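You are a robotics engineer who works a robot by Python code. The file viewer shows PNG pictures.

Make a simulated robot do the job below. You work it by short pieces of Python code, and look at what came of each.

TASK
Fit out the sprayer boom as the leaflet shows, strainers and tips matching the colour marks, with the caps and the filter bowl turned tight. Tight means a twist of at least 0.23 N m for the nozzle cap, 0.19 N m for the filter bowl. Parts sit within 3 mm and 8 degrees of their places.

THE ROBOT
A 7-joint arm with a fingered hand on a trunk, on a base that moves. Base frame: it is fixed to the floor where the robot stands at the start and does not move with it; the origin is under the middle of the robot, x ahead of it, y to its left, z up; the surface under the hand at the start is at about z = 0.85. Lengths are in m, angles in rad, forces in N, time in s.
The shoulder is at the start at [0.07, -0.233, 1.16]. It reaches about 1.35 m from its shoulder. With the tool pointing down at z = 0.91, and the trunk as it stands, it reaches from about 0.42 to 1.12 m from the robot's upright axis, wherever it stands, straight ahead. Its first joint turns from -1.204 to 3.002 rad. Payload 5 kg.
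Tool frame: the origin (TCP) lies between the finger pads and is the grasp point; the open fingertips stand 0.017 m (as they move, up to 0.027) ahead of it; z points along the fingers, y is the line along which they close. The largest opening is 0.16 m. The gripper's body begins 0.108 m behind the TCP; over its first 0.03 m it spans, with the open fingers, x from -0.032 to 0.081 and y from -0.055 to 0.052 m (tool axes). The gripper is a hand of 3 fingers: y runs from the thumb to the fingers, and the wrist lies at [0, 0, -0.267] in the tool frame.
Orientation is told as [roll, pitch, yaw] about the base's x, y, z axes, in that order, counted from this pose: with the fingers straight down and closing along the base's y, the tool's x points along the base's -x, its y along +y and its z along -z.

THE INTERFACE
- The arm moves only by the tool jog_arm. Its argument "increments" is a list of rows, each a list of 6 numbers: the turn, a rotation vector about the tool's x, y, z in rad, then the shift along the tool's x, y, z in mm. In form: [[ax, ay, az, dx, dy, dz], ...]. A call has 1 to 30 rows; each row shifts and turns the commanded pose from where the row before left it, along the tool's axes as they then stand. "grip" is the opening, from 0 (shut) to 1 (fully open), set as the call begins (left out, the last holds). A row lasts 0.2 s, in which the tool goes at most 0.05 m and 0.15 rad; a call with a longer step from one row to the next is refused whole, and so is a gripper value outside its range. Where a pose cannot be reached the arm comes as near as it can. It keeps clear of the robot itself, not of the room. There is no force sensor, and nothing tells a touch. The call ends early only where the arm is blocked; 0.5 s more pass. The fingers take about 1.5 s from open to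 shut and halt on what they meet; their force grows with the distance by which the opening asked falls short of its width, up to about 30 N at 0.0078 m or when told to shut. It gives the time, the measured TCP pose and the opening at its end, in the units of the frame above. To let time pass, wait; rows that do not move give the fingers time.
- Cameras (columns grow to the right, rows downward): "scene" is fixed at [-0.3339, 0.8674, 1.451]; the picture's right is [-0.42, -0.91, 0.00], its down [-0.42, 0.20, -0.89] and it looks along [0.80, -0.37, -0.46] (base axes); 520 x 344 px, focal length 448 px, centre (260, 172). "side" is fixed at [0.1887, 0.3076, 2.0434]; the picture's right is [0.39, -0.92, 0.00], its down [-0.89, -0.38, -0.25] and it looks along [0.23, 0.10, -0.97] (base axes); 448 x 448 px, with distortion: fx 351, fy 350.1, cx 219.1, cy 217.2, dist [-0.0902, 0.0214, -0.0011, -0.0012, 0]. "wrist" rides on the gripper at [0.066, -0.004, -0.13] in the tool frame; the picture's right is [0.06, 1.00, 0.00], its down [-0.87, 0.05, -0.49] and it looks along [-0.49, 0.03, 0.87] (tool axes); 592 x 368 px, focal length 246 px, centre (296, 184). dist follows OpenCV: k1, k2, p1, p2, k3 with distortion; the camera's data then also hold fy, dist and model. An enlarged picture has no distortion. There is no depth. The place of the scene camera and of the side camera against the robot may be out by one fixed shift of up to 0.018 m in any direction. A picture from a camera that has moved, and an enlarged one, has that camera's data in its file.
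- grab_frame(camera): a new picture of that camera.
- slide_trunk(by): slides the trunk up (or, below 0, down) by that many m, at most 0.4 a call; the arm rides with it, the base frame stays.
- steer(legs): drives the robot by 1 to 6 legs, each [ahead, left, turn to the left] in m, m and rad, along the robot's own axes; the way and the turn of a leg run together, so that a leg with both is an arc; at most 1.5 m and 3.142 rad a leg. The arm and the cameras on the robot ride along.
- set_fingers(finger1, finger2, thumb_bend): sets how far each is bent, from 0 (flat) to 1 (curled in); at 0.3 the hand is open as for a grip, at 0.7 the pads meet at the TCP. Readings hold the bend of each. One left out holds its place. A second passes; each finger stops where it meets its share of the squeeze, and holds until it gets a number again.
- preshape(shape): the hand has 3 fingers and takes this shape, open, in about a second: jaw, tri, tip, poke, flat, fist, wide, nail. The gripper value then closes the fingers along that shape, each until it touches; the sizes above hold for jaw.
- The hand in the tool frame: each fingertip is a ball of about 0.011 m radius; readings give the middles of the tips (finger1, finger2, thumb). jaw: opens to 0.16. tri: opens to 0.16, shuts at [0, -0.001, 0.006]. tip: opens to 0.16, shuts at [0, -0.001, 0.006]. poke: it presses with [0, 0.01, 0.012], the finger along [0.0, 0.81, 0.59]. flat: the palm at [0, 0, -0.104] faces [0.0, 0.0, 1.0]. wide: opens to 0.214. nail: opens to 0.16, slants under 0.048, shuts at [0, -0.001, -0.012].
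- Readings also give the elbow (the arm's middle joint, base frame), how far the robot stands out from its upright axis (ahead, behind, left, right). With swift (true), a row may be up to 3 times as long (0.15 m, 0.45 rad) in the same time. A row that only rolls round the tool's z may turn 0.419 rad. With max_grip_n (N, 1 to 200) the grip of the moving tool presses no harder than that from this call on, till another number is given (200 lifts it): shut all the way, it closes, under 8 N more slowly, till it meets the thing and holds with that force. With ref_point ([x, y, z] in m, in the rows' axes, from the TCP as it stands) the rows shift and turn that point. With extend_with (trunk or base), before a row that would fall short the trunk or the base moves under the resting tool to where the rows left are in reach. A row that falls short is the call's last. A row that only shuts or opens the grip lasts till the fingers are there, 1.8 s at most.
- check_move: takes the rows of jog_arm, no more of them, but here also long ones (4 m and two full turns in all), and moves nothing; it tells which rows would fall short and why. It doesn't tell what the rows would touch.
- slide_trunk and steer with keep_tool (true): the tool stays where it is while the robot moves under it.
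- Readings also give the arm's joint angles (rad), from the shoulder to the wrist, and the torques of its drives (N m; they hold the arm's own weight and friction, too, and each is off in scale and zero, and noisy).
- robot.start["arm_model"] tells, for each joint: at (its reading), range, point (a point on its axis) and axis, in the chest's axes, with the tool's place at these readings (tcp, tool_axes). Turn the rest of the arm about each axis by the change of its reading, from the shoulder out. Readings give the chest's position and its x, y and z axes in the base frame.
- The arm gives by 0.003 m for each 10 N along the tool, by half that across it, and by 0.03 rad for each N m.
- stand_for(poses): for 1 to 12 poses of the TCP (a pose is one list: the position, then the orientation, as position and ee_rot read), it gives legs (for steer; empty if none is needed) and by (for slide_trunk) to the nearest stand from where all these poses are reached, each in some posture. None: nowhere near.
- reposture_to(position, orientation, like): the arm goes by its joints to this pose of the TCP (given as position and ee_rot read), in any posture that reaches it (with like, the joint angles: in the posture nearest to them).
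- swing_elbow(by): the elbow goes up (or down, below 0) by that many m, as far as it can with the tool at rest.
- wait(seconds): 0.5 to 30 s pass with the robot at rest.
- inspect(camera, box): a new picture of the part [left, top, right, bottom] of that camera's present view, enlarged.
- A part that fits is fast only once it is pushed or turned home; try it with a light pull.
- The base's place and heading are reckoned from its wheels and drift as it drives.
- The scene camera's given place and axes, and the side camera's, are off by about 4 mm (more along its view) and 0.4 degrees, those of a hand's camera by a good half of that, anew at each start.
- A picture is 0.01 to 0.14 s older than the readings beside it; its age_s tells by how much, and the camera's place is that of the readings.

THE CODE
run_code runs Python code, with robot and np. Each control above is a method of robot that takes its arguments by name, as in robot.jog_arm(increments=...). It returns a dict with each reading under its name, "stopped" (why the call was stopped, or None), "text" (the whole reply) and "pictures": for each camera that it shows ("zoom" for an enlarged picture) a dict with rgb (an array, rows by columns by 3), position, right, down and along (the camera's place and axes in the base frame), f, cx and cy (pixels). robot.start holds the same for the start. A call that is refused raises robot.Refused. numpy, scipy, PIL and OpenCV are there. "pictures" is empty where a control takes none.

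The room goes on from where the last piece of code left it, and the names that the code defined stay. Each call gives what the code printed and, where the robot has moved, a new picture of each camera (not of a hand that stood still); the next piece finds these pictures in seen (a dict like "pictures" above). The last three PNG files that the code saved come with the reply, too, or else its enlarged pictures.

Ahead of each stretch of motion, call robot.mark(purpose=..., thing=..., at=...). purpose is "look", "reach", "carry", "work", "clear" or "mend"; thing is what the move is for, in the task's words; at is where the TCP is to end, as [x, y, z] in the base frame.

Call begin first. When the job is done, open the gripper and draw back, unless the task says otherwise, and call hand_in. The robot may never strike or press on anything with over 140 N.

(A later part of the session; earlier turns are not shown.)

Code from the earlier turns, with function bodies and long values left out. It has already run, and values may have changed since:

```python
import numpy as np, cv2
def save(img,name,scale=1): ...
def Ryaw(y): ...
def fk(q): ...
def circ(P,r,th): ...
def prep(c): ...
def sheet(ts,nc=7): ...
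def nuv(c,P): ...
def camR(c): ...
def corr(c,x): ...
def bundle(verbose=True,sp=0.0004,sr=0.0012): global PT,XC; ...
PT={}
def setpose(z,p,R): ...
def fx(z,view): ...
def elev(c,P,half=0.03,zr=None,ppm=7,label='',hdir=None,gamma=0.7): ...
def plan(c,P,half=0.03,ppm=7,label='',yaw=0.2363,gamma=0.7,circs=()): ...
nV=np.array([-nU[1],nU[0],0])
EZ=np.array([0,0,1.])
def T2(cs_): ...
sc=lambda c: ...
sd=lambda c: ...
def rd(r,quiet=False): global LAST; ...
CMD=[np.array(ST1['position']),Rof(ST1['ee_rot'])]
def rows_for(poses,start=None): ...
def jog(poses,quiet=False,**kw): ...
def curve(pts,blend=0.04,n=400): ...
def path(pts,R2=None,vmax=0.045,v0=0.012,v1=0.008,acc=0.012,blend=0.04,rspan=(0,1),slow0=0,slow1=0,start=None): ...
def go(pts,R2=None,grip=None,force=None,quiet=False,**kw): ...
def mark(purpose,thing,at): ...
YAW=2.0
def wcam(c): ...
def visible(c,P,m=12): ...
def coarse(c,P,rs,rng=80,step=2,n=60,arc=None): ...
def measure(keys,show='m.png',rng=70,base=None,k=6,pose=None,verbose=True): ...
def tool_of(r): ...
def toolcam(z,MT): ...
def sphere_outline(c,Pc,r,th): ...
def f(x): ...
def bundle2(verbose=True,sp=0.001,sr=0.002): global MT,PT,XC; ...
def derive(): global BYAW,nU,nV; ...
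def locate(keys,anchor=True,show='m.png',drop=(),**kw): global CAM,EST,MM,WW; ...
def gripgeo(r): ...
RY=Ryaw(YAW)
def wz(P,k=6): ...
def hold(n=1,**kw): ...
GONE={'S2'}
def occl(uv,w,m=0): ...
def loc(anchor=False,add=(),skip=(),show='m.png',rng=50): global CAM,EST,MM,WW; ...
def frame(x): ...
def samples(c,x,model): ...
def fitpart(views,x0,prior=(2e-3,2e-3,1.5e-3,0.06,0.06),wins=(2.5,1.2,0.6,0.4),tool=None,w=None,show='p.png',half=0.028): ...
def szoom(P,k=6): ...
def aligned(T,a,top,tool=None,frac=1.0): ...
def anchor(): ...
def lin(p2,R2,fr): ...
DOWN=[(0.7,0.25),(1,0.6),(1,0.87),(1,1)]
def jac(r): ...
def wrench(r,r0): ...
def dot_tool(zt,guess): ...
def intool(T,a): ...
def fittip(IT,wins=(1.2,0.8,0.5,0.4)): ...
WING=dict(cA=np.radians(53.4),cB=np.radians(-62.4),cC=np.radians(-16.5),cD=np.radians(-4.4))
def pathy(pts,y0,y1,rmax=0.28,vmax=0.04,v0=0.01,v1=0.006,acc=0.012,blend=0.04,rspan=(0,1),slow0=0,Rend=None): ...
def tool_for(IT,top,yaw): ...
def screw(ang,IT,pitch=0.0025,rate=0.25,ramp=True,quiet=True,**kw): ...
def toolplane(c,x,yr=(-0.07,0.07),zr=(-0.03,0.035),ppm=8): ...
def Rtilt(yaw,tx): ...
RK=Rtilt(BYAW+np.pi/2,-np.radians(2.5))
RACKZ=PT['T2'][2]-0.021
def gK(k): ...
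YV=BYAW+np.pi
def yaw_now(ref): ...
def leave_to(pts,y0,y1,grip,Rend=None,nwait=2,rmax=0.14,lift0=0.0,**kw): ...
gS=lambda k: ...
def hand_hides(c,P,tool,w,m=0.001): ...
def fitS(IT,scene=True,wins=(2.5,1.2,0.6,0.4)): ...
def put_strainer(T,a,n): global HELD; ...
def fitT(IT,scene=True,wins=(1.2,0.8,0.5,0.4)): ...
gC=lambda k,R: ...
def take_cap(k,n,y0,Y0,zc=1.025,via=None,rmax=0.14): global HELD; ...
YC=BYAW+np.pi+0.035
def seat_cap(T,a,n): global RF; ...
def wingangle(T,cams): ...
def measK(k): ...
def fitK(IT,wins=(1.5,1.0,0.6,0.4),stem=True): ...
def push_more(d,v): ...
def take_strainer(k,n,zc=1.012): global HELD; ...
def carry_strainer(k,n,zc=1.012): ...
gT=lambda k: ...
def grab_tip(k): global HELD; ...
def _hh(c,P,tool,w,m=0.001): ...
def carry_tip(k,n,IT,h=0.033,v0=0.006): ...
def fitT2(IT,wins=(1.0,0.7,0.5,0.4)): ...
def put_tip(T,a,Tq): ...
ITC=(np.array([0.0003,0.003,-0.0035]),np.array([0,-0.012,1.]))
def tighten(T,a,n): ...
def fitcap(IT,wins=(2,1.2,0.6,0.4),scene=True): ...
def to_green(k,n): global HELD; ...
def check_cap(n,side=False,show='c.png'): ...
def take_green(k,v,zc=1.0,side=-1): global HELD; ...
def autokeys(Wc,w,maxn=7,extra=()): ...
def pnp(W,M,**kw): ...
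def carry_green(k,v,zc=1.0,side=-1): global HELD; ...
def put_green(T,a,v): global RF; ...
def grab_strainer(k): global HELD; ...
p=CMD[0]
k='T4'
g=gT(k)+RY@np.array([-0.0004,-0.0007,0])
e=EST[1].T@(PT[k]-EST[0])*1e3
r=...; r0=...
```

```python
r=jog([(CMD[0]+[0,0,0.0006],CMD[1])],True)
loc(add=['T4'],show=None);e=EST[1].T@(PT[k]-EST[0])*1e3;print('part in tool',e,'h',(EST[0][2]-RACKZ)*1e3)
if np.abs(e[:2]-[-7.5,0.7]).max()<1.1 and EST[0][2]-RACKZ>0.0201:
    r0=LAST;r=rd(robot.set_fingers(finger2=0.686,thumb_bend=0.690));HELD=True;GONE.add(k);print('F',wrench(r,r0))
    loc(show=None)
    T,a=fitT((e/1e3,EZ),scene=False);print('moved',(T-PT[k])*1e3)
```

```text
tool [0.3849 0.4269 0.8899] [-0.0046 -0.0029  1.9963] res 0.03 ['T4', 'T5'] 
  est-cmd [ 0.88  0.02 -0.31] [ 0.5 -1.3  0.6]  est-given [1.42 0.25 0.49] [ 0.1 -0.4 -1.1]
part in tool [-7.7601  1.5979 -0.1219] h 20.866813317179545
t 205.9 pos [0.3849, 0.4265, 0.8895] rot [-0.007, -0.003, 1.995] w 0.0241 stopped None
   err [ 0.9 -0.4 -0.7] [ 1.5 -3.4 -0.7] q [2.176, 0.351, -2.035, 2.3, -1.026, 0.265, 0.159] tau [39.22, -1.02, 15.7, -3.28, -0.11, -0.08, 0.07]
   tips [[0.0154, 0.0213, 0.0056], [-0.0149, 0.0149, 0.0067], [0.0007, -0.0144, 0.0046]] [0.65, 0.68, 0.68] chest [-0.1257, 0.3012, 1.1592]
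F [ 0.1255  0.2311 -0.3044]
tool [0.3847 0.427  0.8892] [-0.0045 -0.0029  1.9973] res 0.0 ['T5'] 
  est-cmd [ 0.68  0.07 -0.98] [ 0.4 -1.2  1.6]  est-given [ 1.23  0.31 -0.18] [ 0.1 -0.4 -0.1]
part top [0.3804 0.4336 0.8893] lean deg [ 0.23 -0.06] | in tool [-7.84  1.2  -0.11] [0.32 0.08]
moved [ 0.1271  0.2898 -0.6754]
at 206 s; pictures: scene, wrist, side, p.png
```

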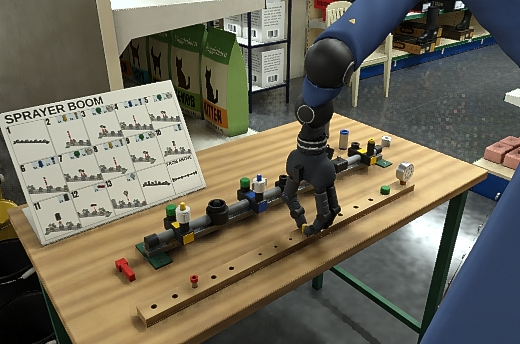

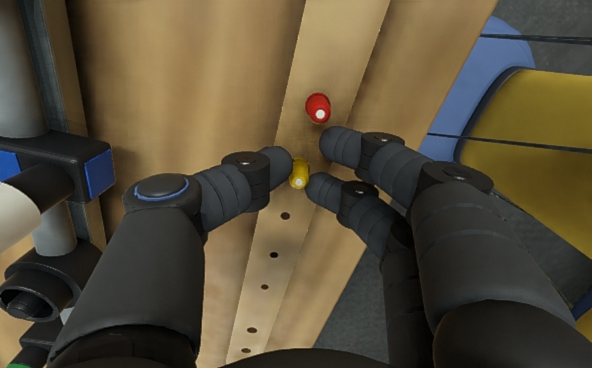

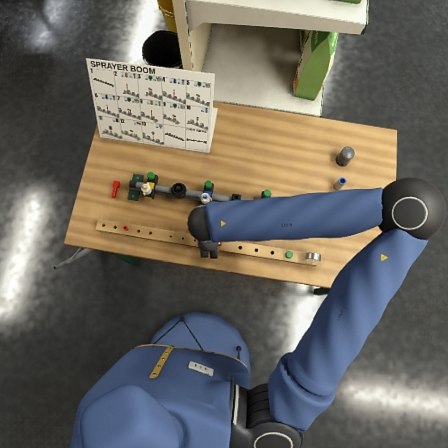

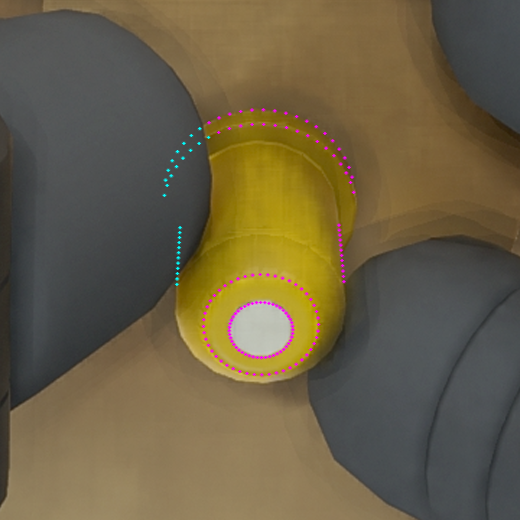

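```python
IT=intool(T,a)
r0=LAST;r=rd(robot.set_fingers(thumb_bend=0.695));print('F',wrench(r,r0))
loc(show=None)
T,a=fitT(IT,scene=False);print('moved',(T-PT[k])*1e3)
```

```text
t 207.2 pos [0.385, 0.4265, 0.8895] rot [-0.007, -0.003, 1.995] w 0.0238 stopped None
   err [ 1.  -0.4 -0.7] [ 1.5 -3.4 -0.7] q [2.176, 0.351, -2.035, 2.3, -1.026, 0.265, 0.159] tau [38.56, -1.98, 15.74, -3.34, -0.14, -0.07, 0.05]
   tips [[0.0154, 0.0213, 0.0056], [-0.0149, 0.0143, 0.0062], [0.0003, -0.0135, 0.0046]] [0.65, 0.68, 0.69] chest [-0.1257, 0.3012, 1.1592]
F [ 0.0033 -0.0039 -0.4549]
tool [0.3847 0.427  0.8892] [-0.0045 -0.0029  1.9973] res 0.0 ['T5'] 
  est-cmd [ 0.7   0.07 -0.98] [ 0.5 -1.1  1.6]  est-given [ 1.25  0.3  -0.18] [ 0.1 -0.4 -0.1]
part top [0.3807 0.4337 0.8893] lean deg [-1.97  0.32] | in tool [-7.8   0.86 -0.11] [-0.94  1.92]
moved [ 0.4718  0.3891 -0.6747]
at 207 s; pictures: scene, wrist, side, p.png
```

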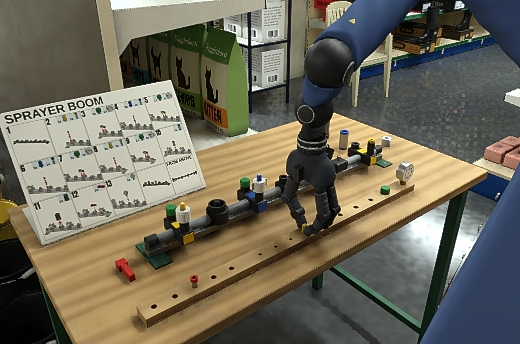

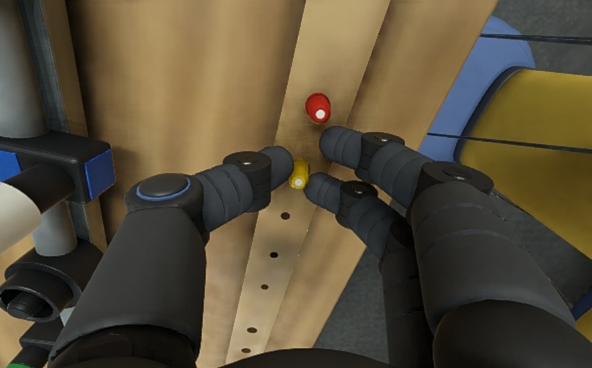

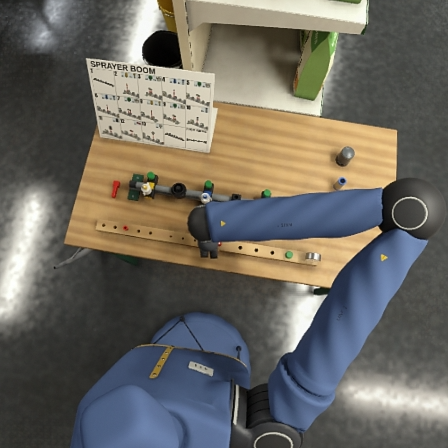

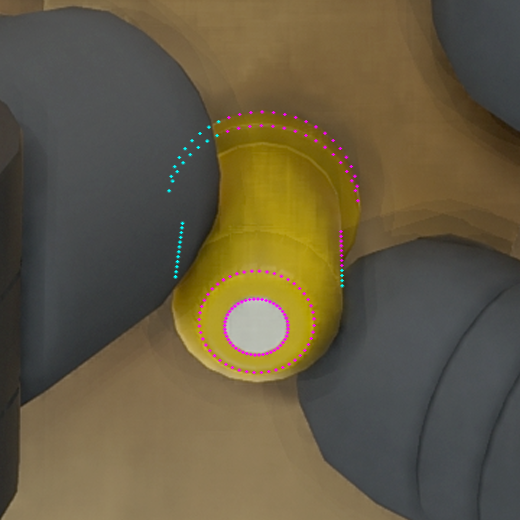

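```python
IT=intool(T,a)
T,a=carry_tip('T4','N4',IT)
T,a=fitT2(IT);print((T+a*0.0268-PT['Q4'])*1e3)
```

```text
t 210.4 pos [0.5982, 0.091, 0.9814] rot [-0.031, 0.013, 2.0] w 0.0228 stopped None
   err [-2.  -2.7  1.6] [2.  3.7 0.2] q [2.466, 0.925, -2.365, 2.075, -1.304, 0.382, -0.737] tau [32.69, -22.28, 18.85, -5.15, -0.06, -0.02, 0.03]
   tips [[0.0154, 0.0213, 0.0056], [-0.0147, 0.0149, 0.0053], [-0.0005, -0.0132, 0.0039]] [0.65, 0.68, 0.69] chest [-0.1255, 0.3001, 1.159]
tool [0.6004 0.0939 0.9819] [-0.0262  0.0129  2.0006] res 0.19 ['V4', 'b3', 'b4', 'H3', 'H2', 'G', 'H1'] 
  est-cmd [0.22 0.15 2.13] [0.  8.1 0.8]  est-given [1.58 1.22 0.79] [-0.7  3.2 -0.2]
part top [0.5953 0.1001 0.9826] lean deg [ 3.66 -0.7 ] | in tool [-7.77  2.1  -0.84] [ 1.41 -1.54]
pin end-Q [ 0.7924 -0.7262  9.1155]
strainer top in scene [0.4817 0.4033 0.    ] 0.007400398450853926
dot [ 0.0052 -0.4648  0.5931] [0.23 0.23] 106.0
part top [0.5953 0.1    0.9827] lean deg [ 3.54 -0.61] | in tool [-7.71  2.11 -0.92] [ 1.29 -1.46]
[ 0.747  -0.7422  9.1966]
at 210 s; pictures: scene, wrist, side, m.png, b.png, p.png
```

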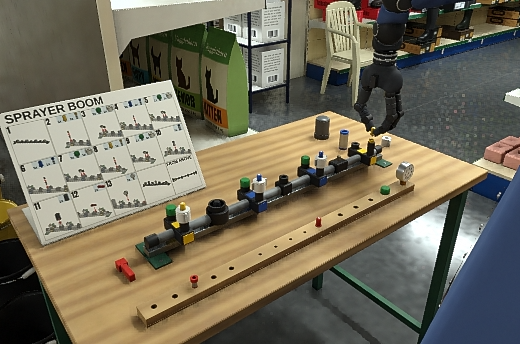

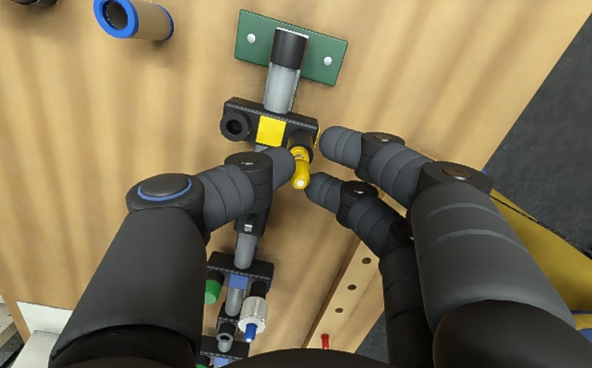

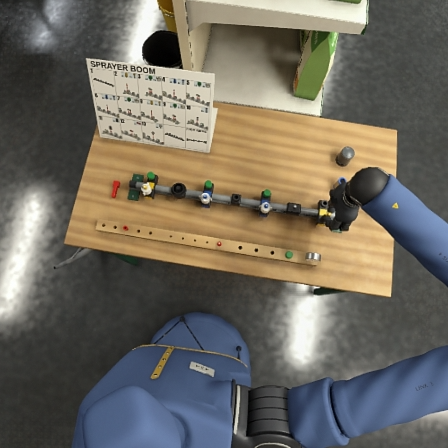

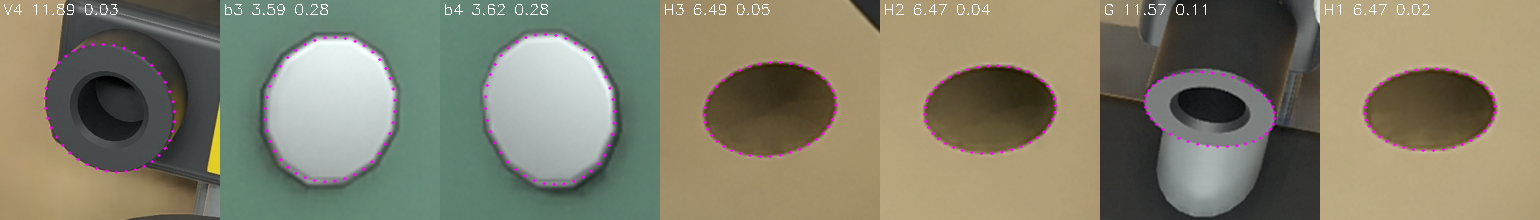

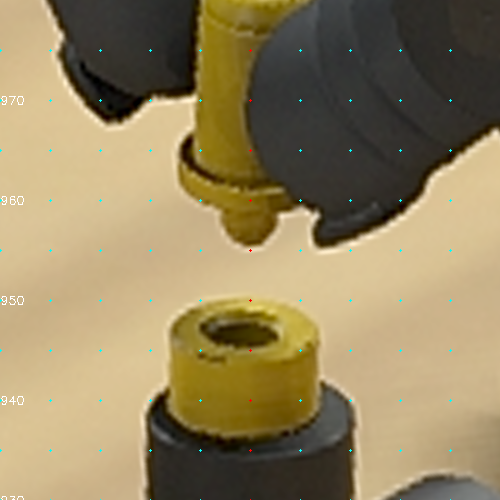

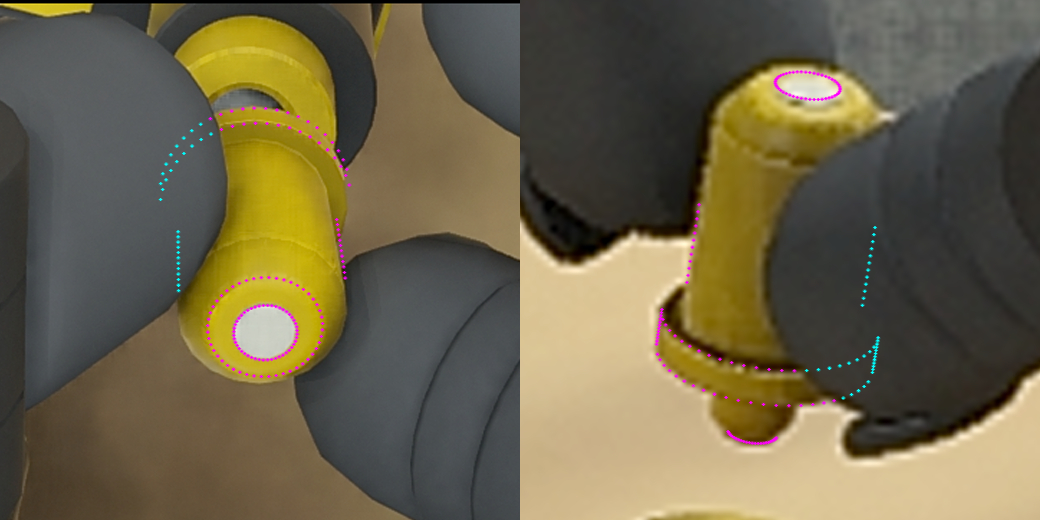

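```python
Tq=PT['Q4']+[0.0003,0.0003,0]
IT=intool(T,a);anchor();r0=LAST
p1,R1=aligned(T,a,Tq+[0,0,0.021-0.0003],frac=0.7)
p1=p1-(R1@IT[1])*[1,1,0]*0.024
r=jog(lin(p1,R1,[(0.8,0.15),(1,0.42),(1,0.7),(1,0.9),(1,1)]),True)
print('F',wrench(r,r0))
loc(show=None);T,a=fitT2(IT);fq=(T+0.021*a-Tq)*1e3;print('flange-Q',fq)
```

```text
F [-0.0934 -0.2168 -0.4479]
tool [0.6019 0.094  0.9656] [ 0.0012 -0.0079  2.0002] res 0.09 ['b3', 'b4', 'H3', 'H2', 'H1'] 
  est-cmd [ 0.78 -0.72 -0.8 ] [ 0.1 -9.6 -0.5]  est-given [2.22 0.8  0.6 ] [ 1.3  0.5 -1.1]
dot [ 0.3988 -0.5683  1.2203] [0.06 0.06] 92.0
part top [0.5959 0.1005 0.968 ] lean deg [ 0.45 -0.55] | in tool [-8.45  2.79 -2.33] [ 1.14 -0.24]
flange-Q [-0.4326 -0.4633  0.2642]
at 212 s; pictures: scene, wrist, side, p.png
```

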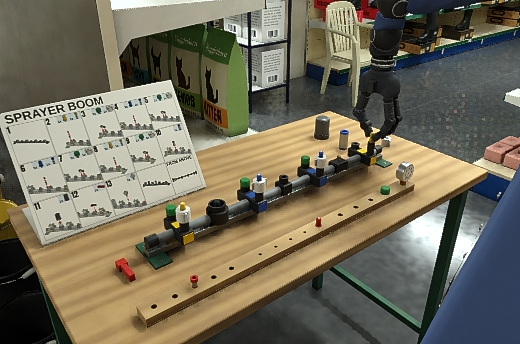

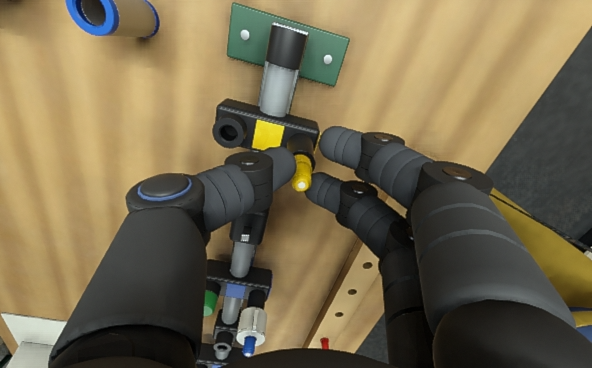

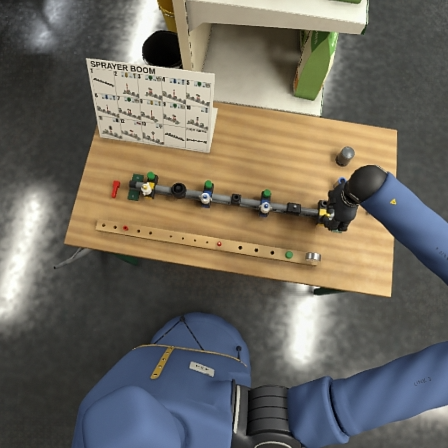

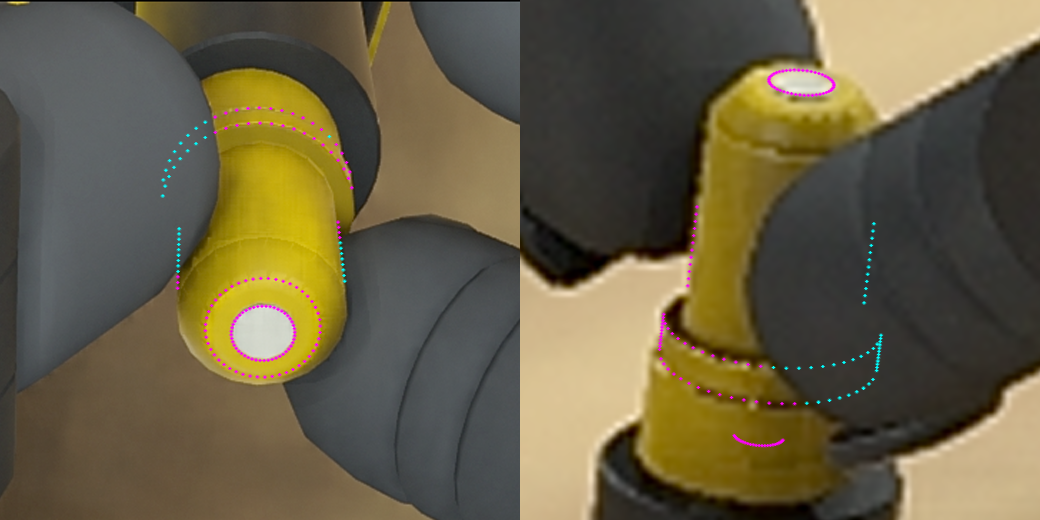

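```python
print(WING,YC,YV,PT['cD'],PT['el'],PT['bowl'],ITC)
y=WING['cD']+np.pi if abs(WING['cD'])<1 else np.radians(WING['cD'])+np.pi
print(y)
R=Ryaw(y);g=gC('cD',R)
print(g)
print(robot.check_move(increments=rows_for([(CMD[0]+[0,0,0.04],CMD[1]),(g+[0,0,0.03],R),(g,R)]))['text'])
```

```text
{'cA': np.float64(0.9320058205649719), 'cB': np.float64(-1.0890854532444616), 'cC': np.float64(-0.2879793265790644), 'cD': np.float64(-0.07679448708775051)} 3.4128145588747874 3.377814558874787 [ 0.7167 -0.0581  0.8748] [0.754  0.0815 0.9088] [0.8607 0.0962 0.9205] (array([ 0.0003,  0.003 , -0.0035]), array([ 0.   , -0.012,  1.   ]))
3.0647981665020425
[ 0.7169 -0.0551  0.872 ]
every row is in reach
fingertips at the last pose, as now bent (base frame): [[0.729, -0.079, 0.866], [0.7, -0.071, 0.866], [0.717, -0.044, 0.868]]
at 212 s; pictures: scene, wrist, side
```

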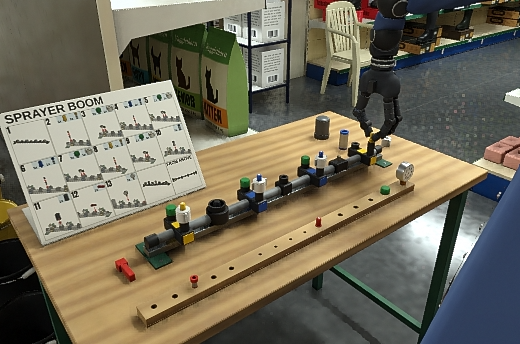

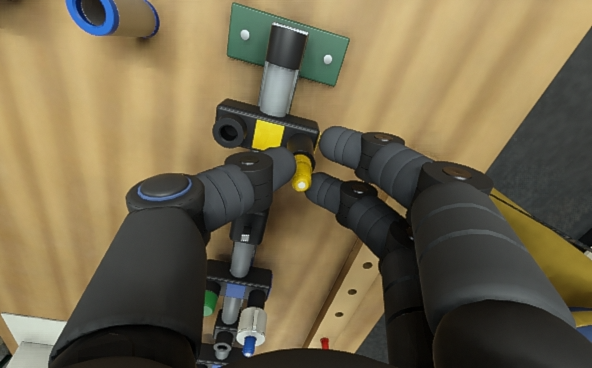

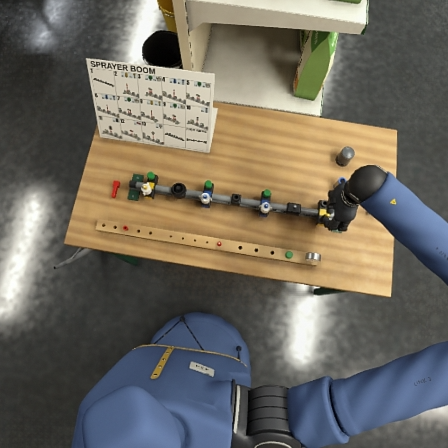

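```python
p=CMD[0].copy()
mark('reach','nozzle cap',g)
r=leave_to([p+[0,0,0.05],np.r_[g[:2],0.985],g+[0,0,0.03]],yaw_now(2.0),y,0.24,blend=[0.02,0.06],nwait=3,vmax=0.045,rspan=(0.2,0.9),v0=0.006,slow0=0.008)
HELD=False;loc(add=['cD'])
print('cap in tool',EST[1].T@(PT['cD']-EST[0])*1e3)
save(elev(szoom(PT['Q4']),PT['N4'],half=0.03,zr=(0.92,0.98),ppm=9),'b.png')
save(wz(PT['cD'],4)['rgb'],'c.png')
```

```text
t 216.3 pos [0.7155, -0.0575, 0.9033] rot [0.004, 0.008, 3.067] w 0.0387 stopped None
   err [-1.4 -2.4  1.3] [-4.6 -7.7  2.2] q [2.32, 1.025, -2.44, 1.724, -1.316, 0.312, -2.225] tau [36.21, -25.41, 20.23, -3.17, -0.05, -0.11, 0.05]
   tips [[0.0151, 0.0299, 0.0062], [-0.0154, 0.03, 0.0057], [0.0, -0.0311, 0.0056]] [0.6, 0.6, 0.61] chest [-0.1257, 0.2977, 1.1597]
tool [ 0.7169 -0.0557  0.902 ] [0.005  0.008  3.0666] res 0.01 ['cD', 'b3'] 
  est-cmd [-0.06 -0.66  0.  ] [-5.6 -7.6  1.8]  est-given [ 1.61  1.94 -0.42] [ 0.9 -0.3  0.4]
cap in tool [-0.2123  2.2015 27.2153]
at 216 s; pictures: scene, wrist, side, m.png, b.png, c.png
```

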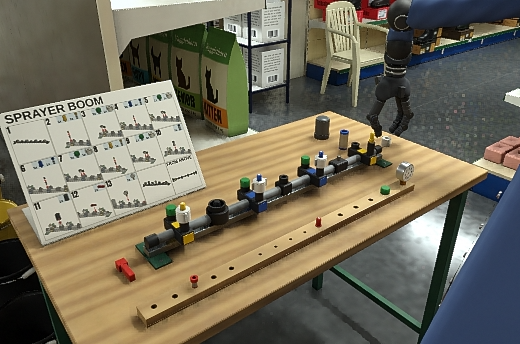

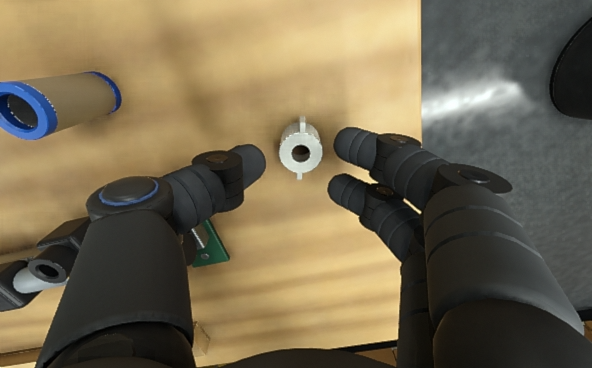

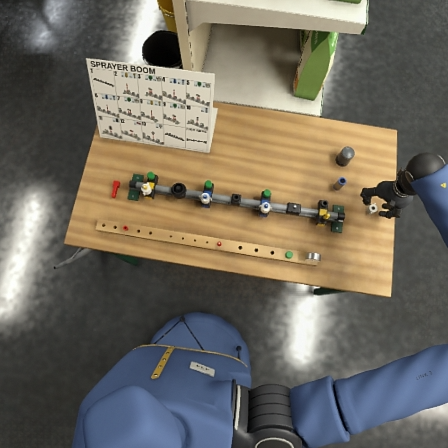

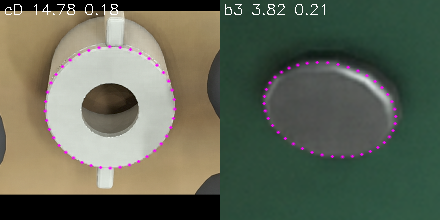

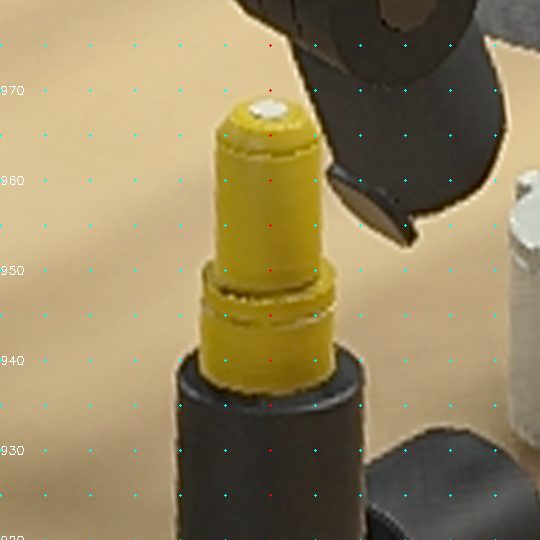

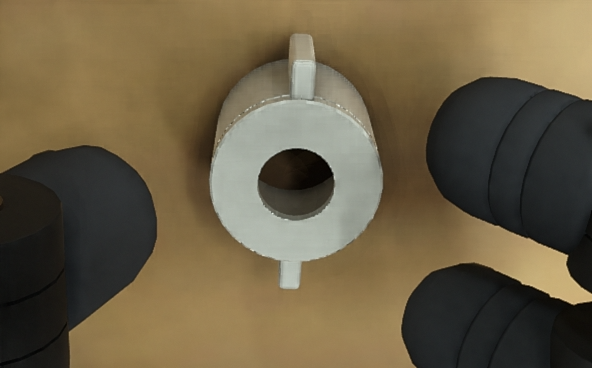

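```python
ZEL=[wz(PT['el']-[0,0,0.025],3)];save(ZEL[0]['rgb'],'c.png')
T,a=take_cap('cD','N4',y,YC)
```

```text
tool [ 0.7166 -0.0538  0.8714] [-0.0017 -0.0008  3.0666] res 0.01 ['cD', 'b3'] 
  est-cmd [-0.35  1.22 -0.62] [1.8 0.7 1.8]  est-given [ 2.05  1.56 -0.17] [0.9 0.  0.4]
part in tool [ 0.4323  4.1839 -3.4247]
t 219.3 pos [0.7144, -0.056, 0.8723] rot [-0.001, 0.0, 3.069] w 0.0205 stopped None
   err [-2.5 -0.9  0.3] [ 1.  -0.1  4.2] q [2.255, 1.038, -2.409, 1.719, -1.299, 0.284, -2.224] tau [36.86, -23.47, 20.26, -2.7, -0.16, -0.11, 0.07]
   tips [[0.0151, 0.0201, 0.006], [-0.0144, 0.02, 0.0062], [0.0008, -0.0189, 0.0047]] [0.65, 0.65, 0.65] chest [-0.1243, 0.2982, 1.1605]
part top [ 0.7166 -0.0584  0.8761] lean deg [-0.37  2.02] | in tool [ 0.41  4.56 -4.77] [-0.47 -1.88]
t 222.4 pos [0.5951, 0.1029, 0.9968] rot [0.016, 0.005, -2.874] w 0.0206 stopped None
   err [ 0.2 -1.   1.2] [ 6.4  0.9 -3.6] q [2.47, 0.892, -2.347, 2.059, -1.326, 0.431, -2.14] tau [32.51, -21.58, 18.47, -5.71, -0.1, -0.1, 0.04]
   tips [[0.0151, 0.0201, 0.006], [-0.0144, 0.02, 0.0062], [0.0008, -0.0189, 0.0047]] [0.65, 0.65, 0.65] chest [-0.1251, 0.2992, 1.1583]
tool [0.5958 0.1035 0.9965] [ 0.0145  0.0016 -2.8739] res 0.05 ['V4', 'b4', 'H1'] 
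  est-cmd [ 0.94 -0.47  0.97] [ 6.9  4.5 -3.5]  est-given [ 2.57  1.56 -0.19] [ 1.2  2.7 -0.8]
part top [0.5974 0.0993 1.0012] lean deg [-0.44  0.94] | in tool [ 0.48  4.53 -4.6 ] [-0.27 -1.86]
bottom-N [ 1.068  -0.7633 36.422 ]
at 222 s; pictures: scene, wrist, side, c.png, m.png, p.png
```

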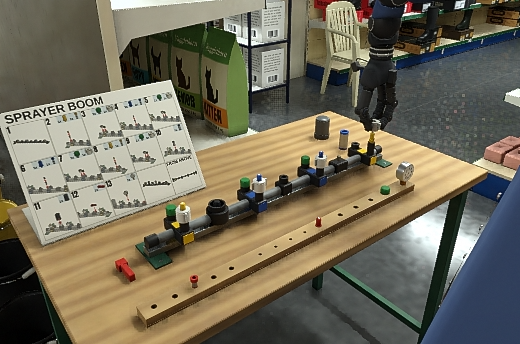

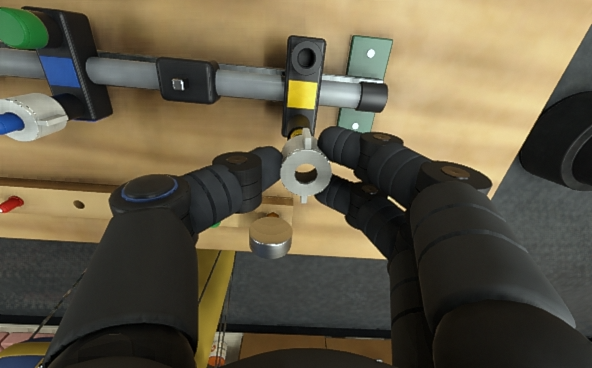

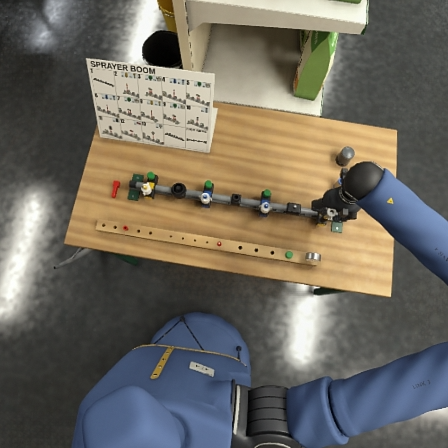

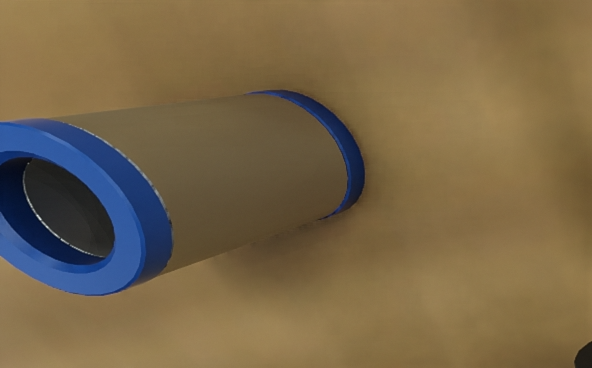

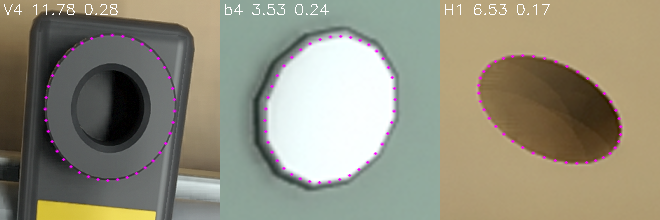

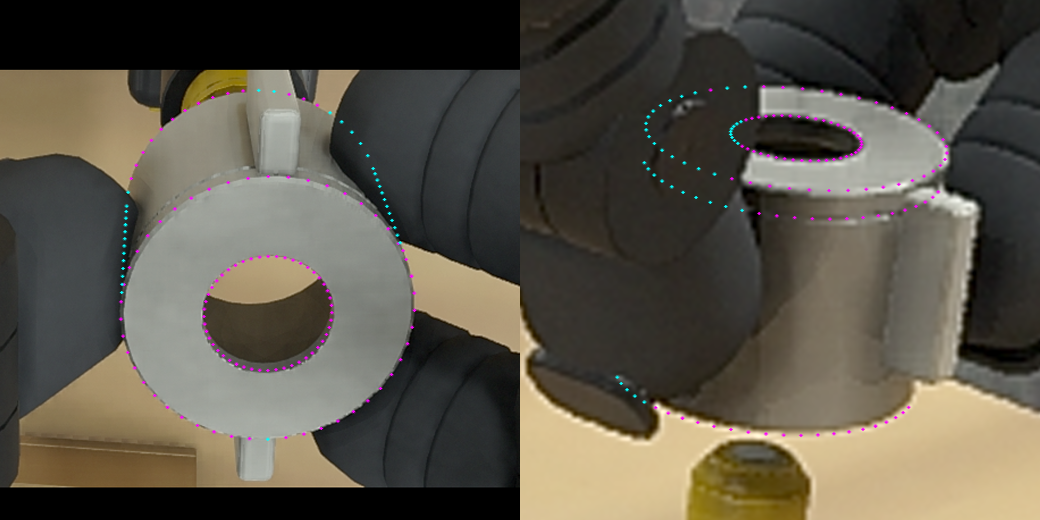

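```python
PT['gauge']=np.r_[(PT['K4']-nV*0.079)[:2],0.904]
ZST=[wz(PT['st']-[0,0,0.005],6)];ZGA=[wz(PT['gauge'],5)]
save(np.hstack([ZST[0]['rgb'],ZGA[0]['rgb']]),'c.png')
T,a=seat_cap(T,a,'N4')
```

```text
F [ 0.1686 -0.1479  0.5815]
tool [0.5945 0.1046 0.9596] [ 0.0286  0.0084 -2.874 ] res 0.03 ['V4', 'b4', 'H1'] 
  est-cmd [-0.02  0.01 -0.99] [-2.  -5.7 -0.2]  est-given [2.2  1.23 0.18] [ 2.3 -2.   0.2]
part top [0.5962 0.1007 0.9645] lean deg [0.33 0.25] | in tool [ 0.63  4.39 -4.81] [-0.1 -1.8]
bottom-N [ 0.2001  0.3092 -0.2649]
F [-0.5134  1.0726 -4.9788]
tool [0.5943 0.1044 0.9499] [ 0.028   0.0089 -2.8742] res 0.05 ['V4', 'b4', 'H1'] 
  est-cmd [-0.07  0.03  1.81] [ 0.7 -0.4 -0.2]  est-given [1.56 0.29 0.25] [ 5.3 -1.5 -0.3]
part top [0.596  0.1004 0.9548] lean deg [-0.24 -0.  ] | in tool [ 0.58  4.44 -4.74] [-0.74 -1.67]
top-N [-0.2094 -0.1191 16.0446]
at 225 s; pictures: scene, wrist, side, c.png, p.png
```

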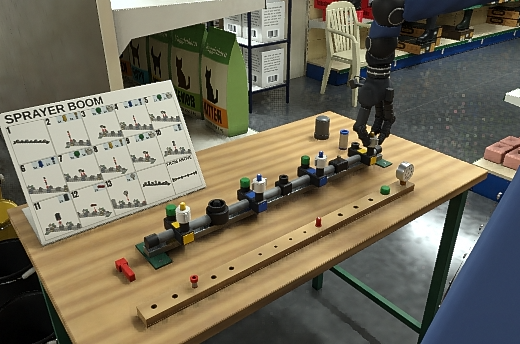

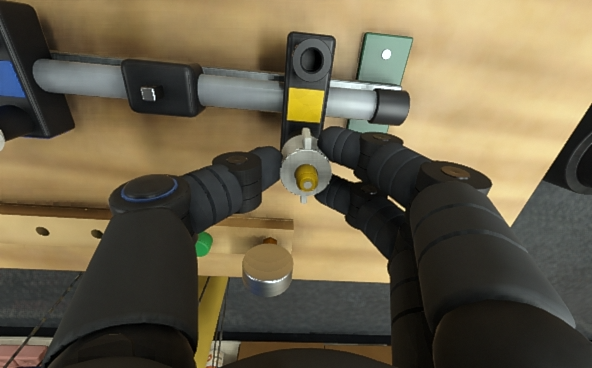

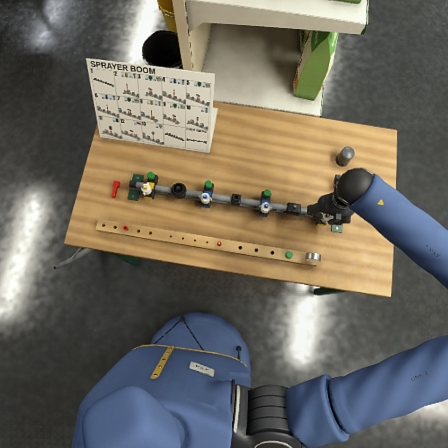

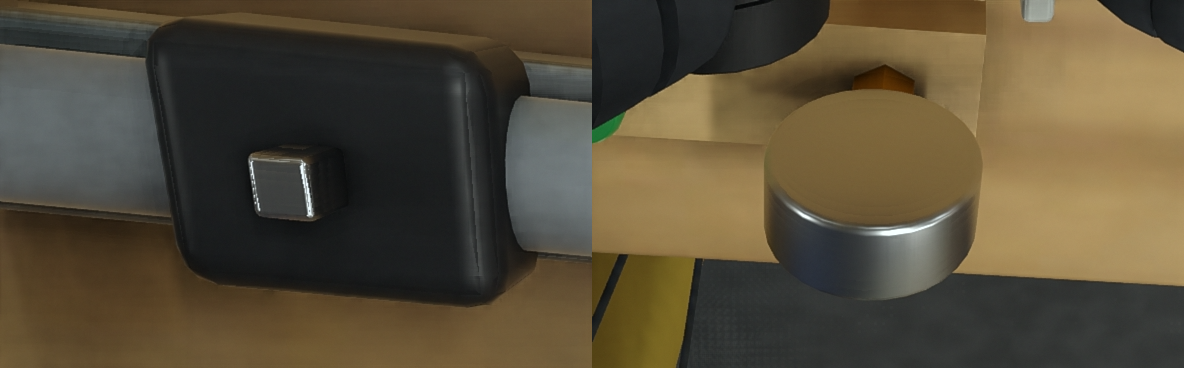

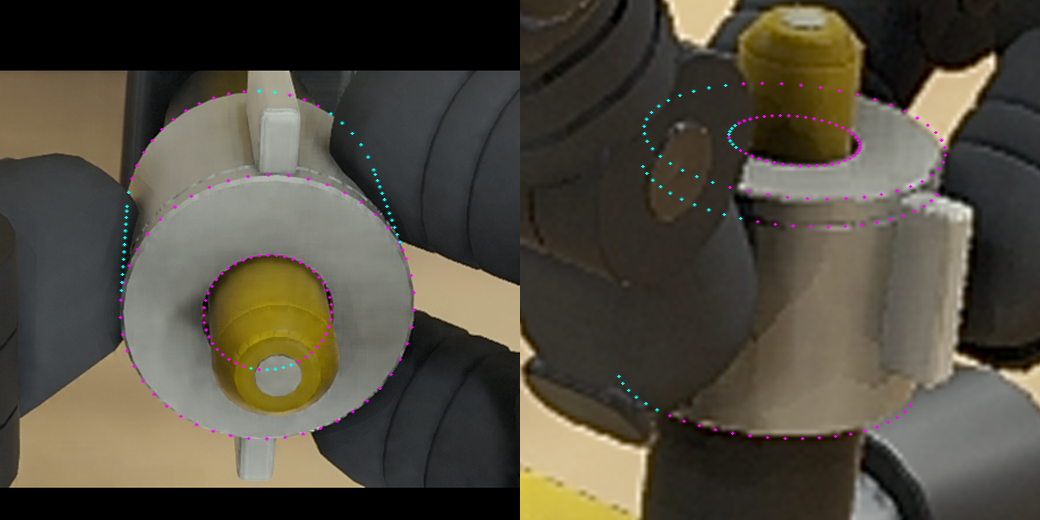

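```python
ZST.append(wz(PT['st']-[0,0,0.005],6));ZGA.append(wz(PT['gauge'],5))
tighten(T,a,'N4')
ZST.append(wz(PT['st']-[0,0,0.005],6))
```

```text
turn 1.72 t 228.0 j7 -0.443 tau7 0.35 F [ 1.6  0.5 -0.3] w 0.0199 yaw err 0.007 None
turn 0.12 t 228.5 j7 -0.333 tau7 0.67 F [ 4.6 -0.9 -0. ] w 0.0191 yaw err 0.014 None
tool [0.6    0.1    0.9479] [0.0306 0.0064 1.5828] res 0.04 ['b3', 'b4', 'el'] 
  est-cmd [-0.37 -0.85  1.  ] [ 2.   2.  13.6]  est-given [ 2.17  1.49 -0.71] [-0.4 -1.3  0.5]
part top [0.5959 0.1004 0.9529] lean deg [-0.2   0.15] | in tool [-0.43  4.19 -4.93] [-0.52 -1.56]
top-N [-0.2463 -0.052  14.1669]
at 229 s; pictures: scene, wrist, side, p.png
```

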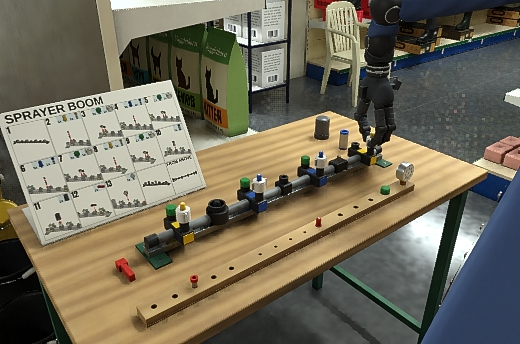

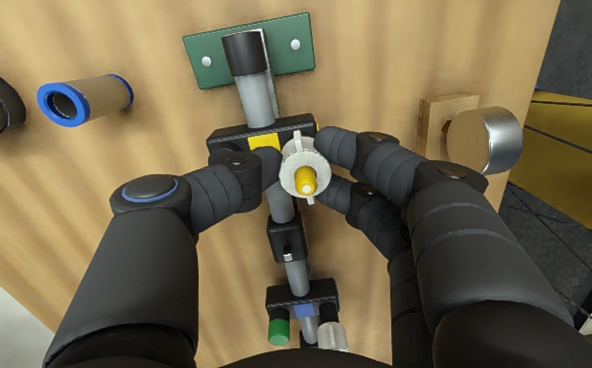

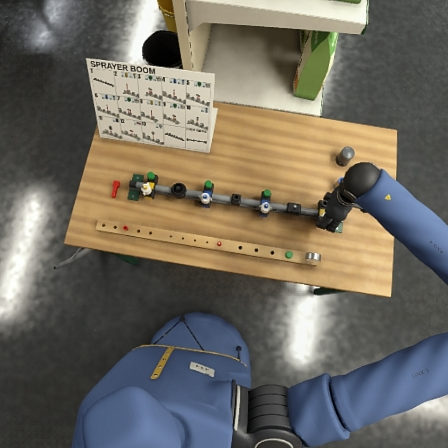

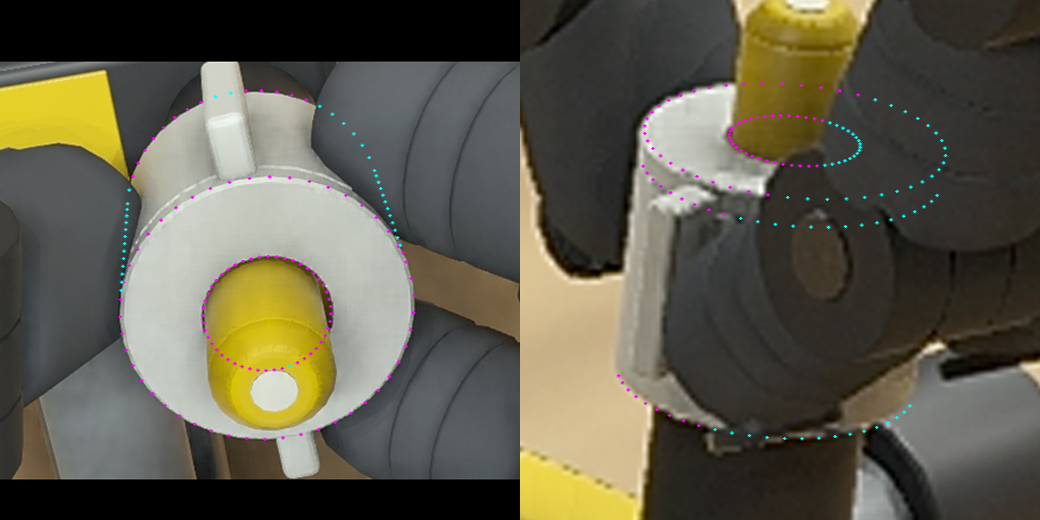

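```python
ZGA.append(wz(PT['gauge'],4));ZEL.append(wz(PT['el']-[0,0,0.025],4))
save(np.hstack([ZEL[-1]['rgb'],ZGA[-1]['rgb']]),'b.png')
to_green('K4','N4')
check_cap('N4')
```

```text
t 232.0 pos [0.4462, 0.1614, 0.9128] rot [0.044, 0.0, 1.811] w 0.0419 stopped None
   err [-2.1 -2.1  2.1] [-0.1  0.4  4. ] q [2.321, 0.904, -2.218, 2.393, -1.243, 0.321, -0.159] tau [30.66, -16.8, 16.47, -2.91, -0.12, 0.06, 0.01]
   tips [[0.0156, 0.0316, 0.0075], [-0.0154, 0.0315, 0.0063], [0.0001, -0.0327, 0.0048]] [0.59, 0.59, 0.59] chest [-0.1252, 0.2977, 1.1611]
tool [0.4476 0.1631 0.9116] [ 0.0443 -0.0022  1.8086] res 0.01 ['H3', 'H2', 'H1'] 
  est-cmd [-0.75 -0.36  0.94] [2.  1.1 1.6]  est-given [ 1.56  1.04 -0.01] [ 0.2 -0.7  0.3]
part top [0.4451 0.1627 0.8856] lean deg [ 1.32 -1.25] | in tool [-0.11  1.39 26.16] [ 1.65 -3.52]
K4 [-0.2246 -0.0667  0.2512]
part top [0.5962 0.1005 0.9529] lean deg [-0.2   0.12] | in tool [  95.75 -127.72  -47.16] [-0.04 -2.37]
N4 cap [ 0.0183  0.0255 14.1109]
at 232 s; pictures: scene, wrist, side, m.png, p.png, c.png
```

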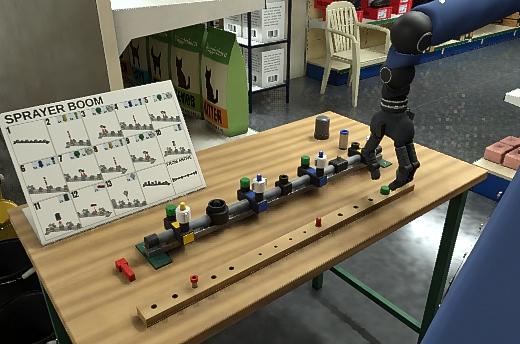

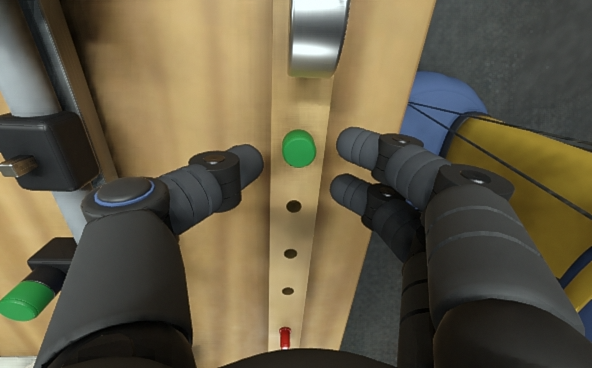

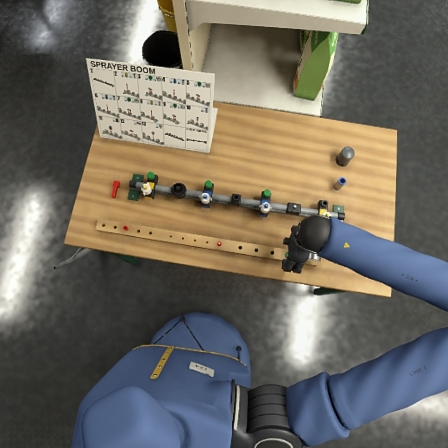

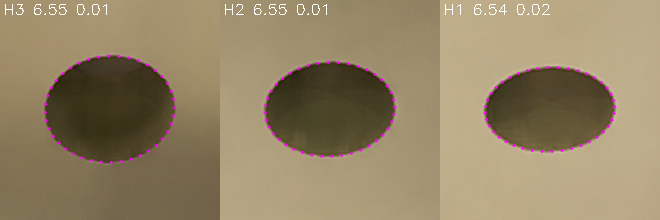

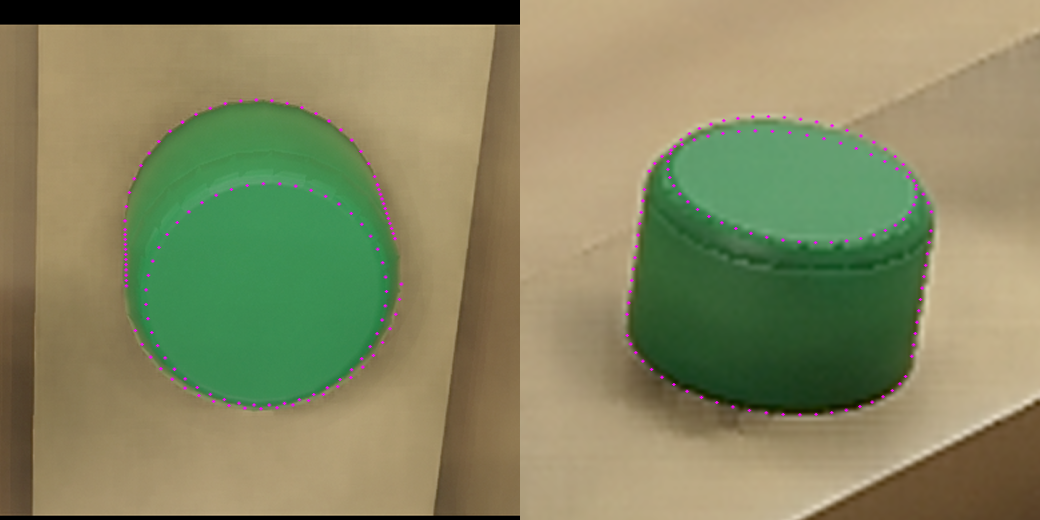

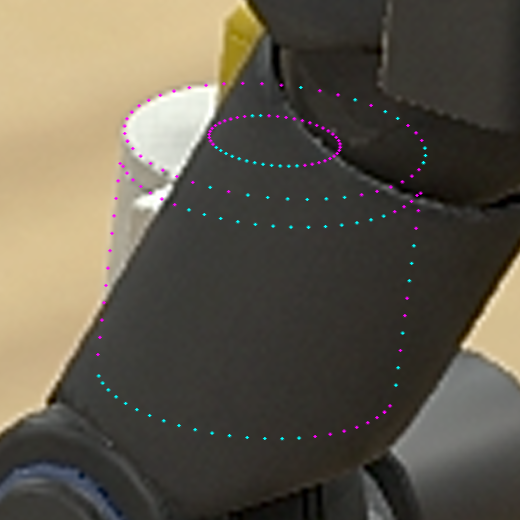

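```python
ZGA.append(wz(PT['gauge']+nV*0.015+[0,0,0.01],3));ZST.append(wz(PT['st']-[0,0,0.005],5))
save(np.hstack([ZST[-1]['rgb'],ZGA[-1]['rgb']]),'b.png')
k='K4';anchor();r0=LAST;r=jog(lin(gK(k),RK,DOWN),True,grip=0.19);print('F',wrench(r,r0))
loc(show=None);print('part in tool',EST[1].T@(PT[k]-EST[0])*1e3,'h',(EST[0][2]-RACKZ)*1e3)
```

```text
F [-0.1245 -0.1148 -0.533 ]
tool [0.4485 0.1637 0.889 ] [ 0.0438 -0.0007  1.8084] res 0.02 ['H3', 'H2', 'H1'] 
  est-cmd [0.38 0.28 0.31] [0.6 0.4 1.4]  est-given [ 1.08  0.87 -0.32] [ 0.2 -0.5  1.2]
part in tool [0.1802 3.4013 3.8505] h 20.01382124560869
at 233 s; pictures: scene, wrist, side, b.png
```

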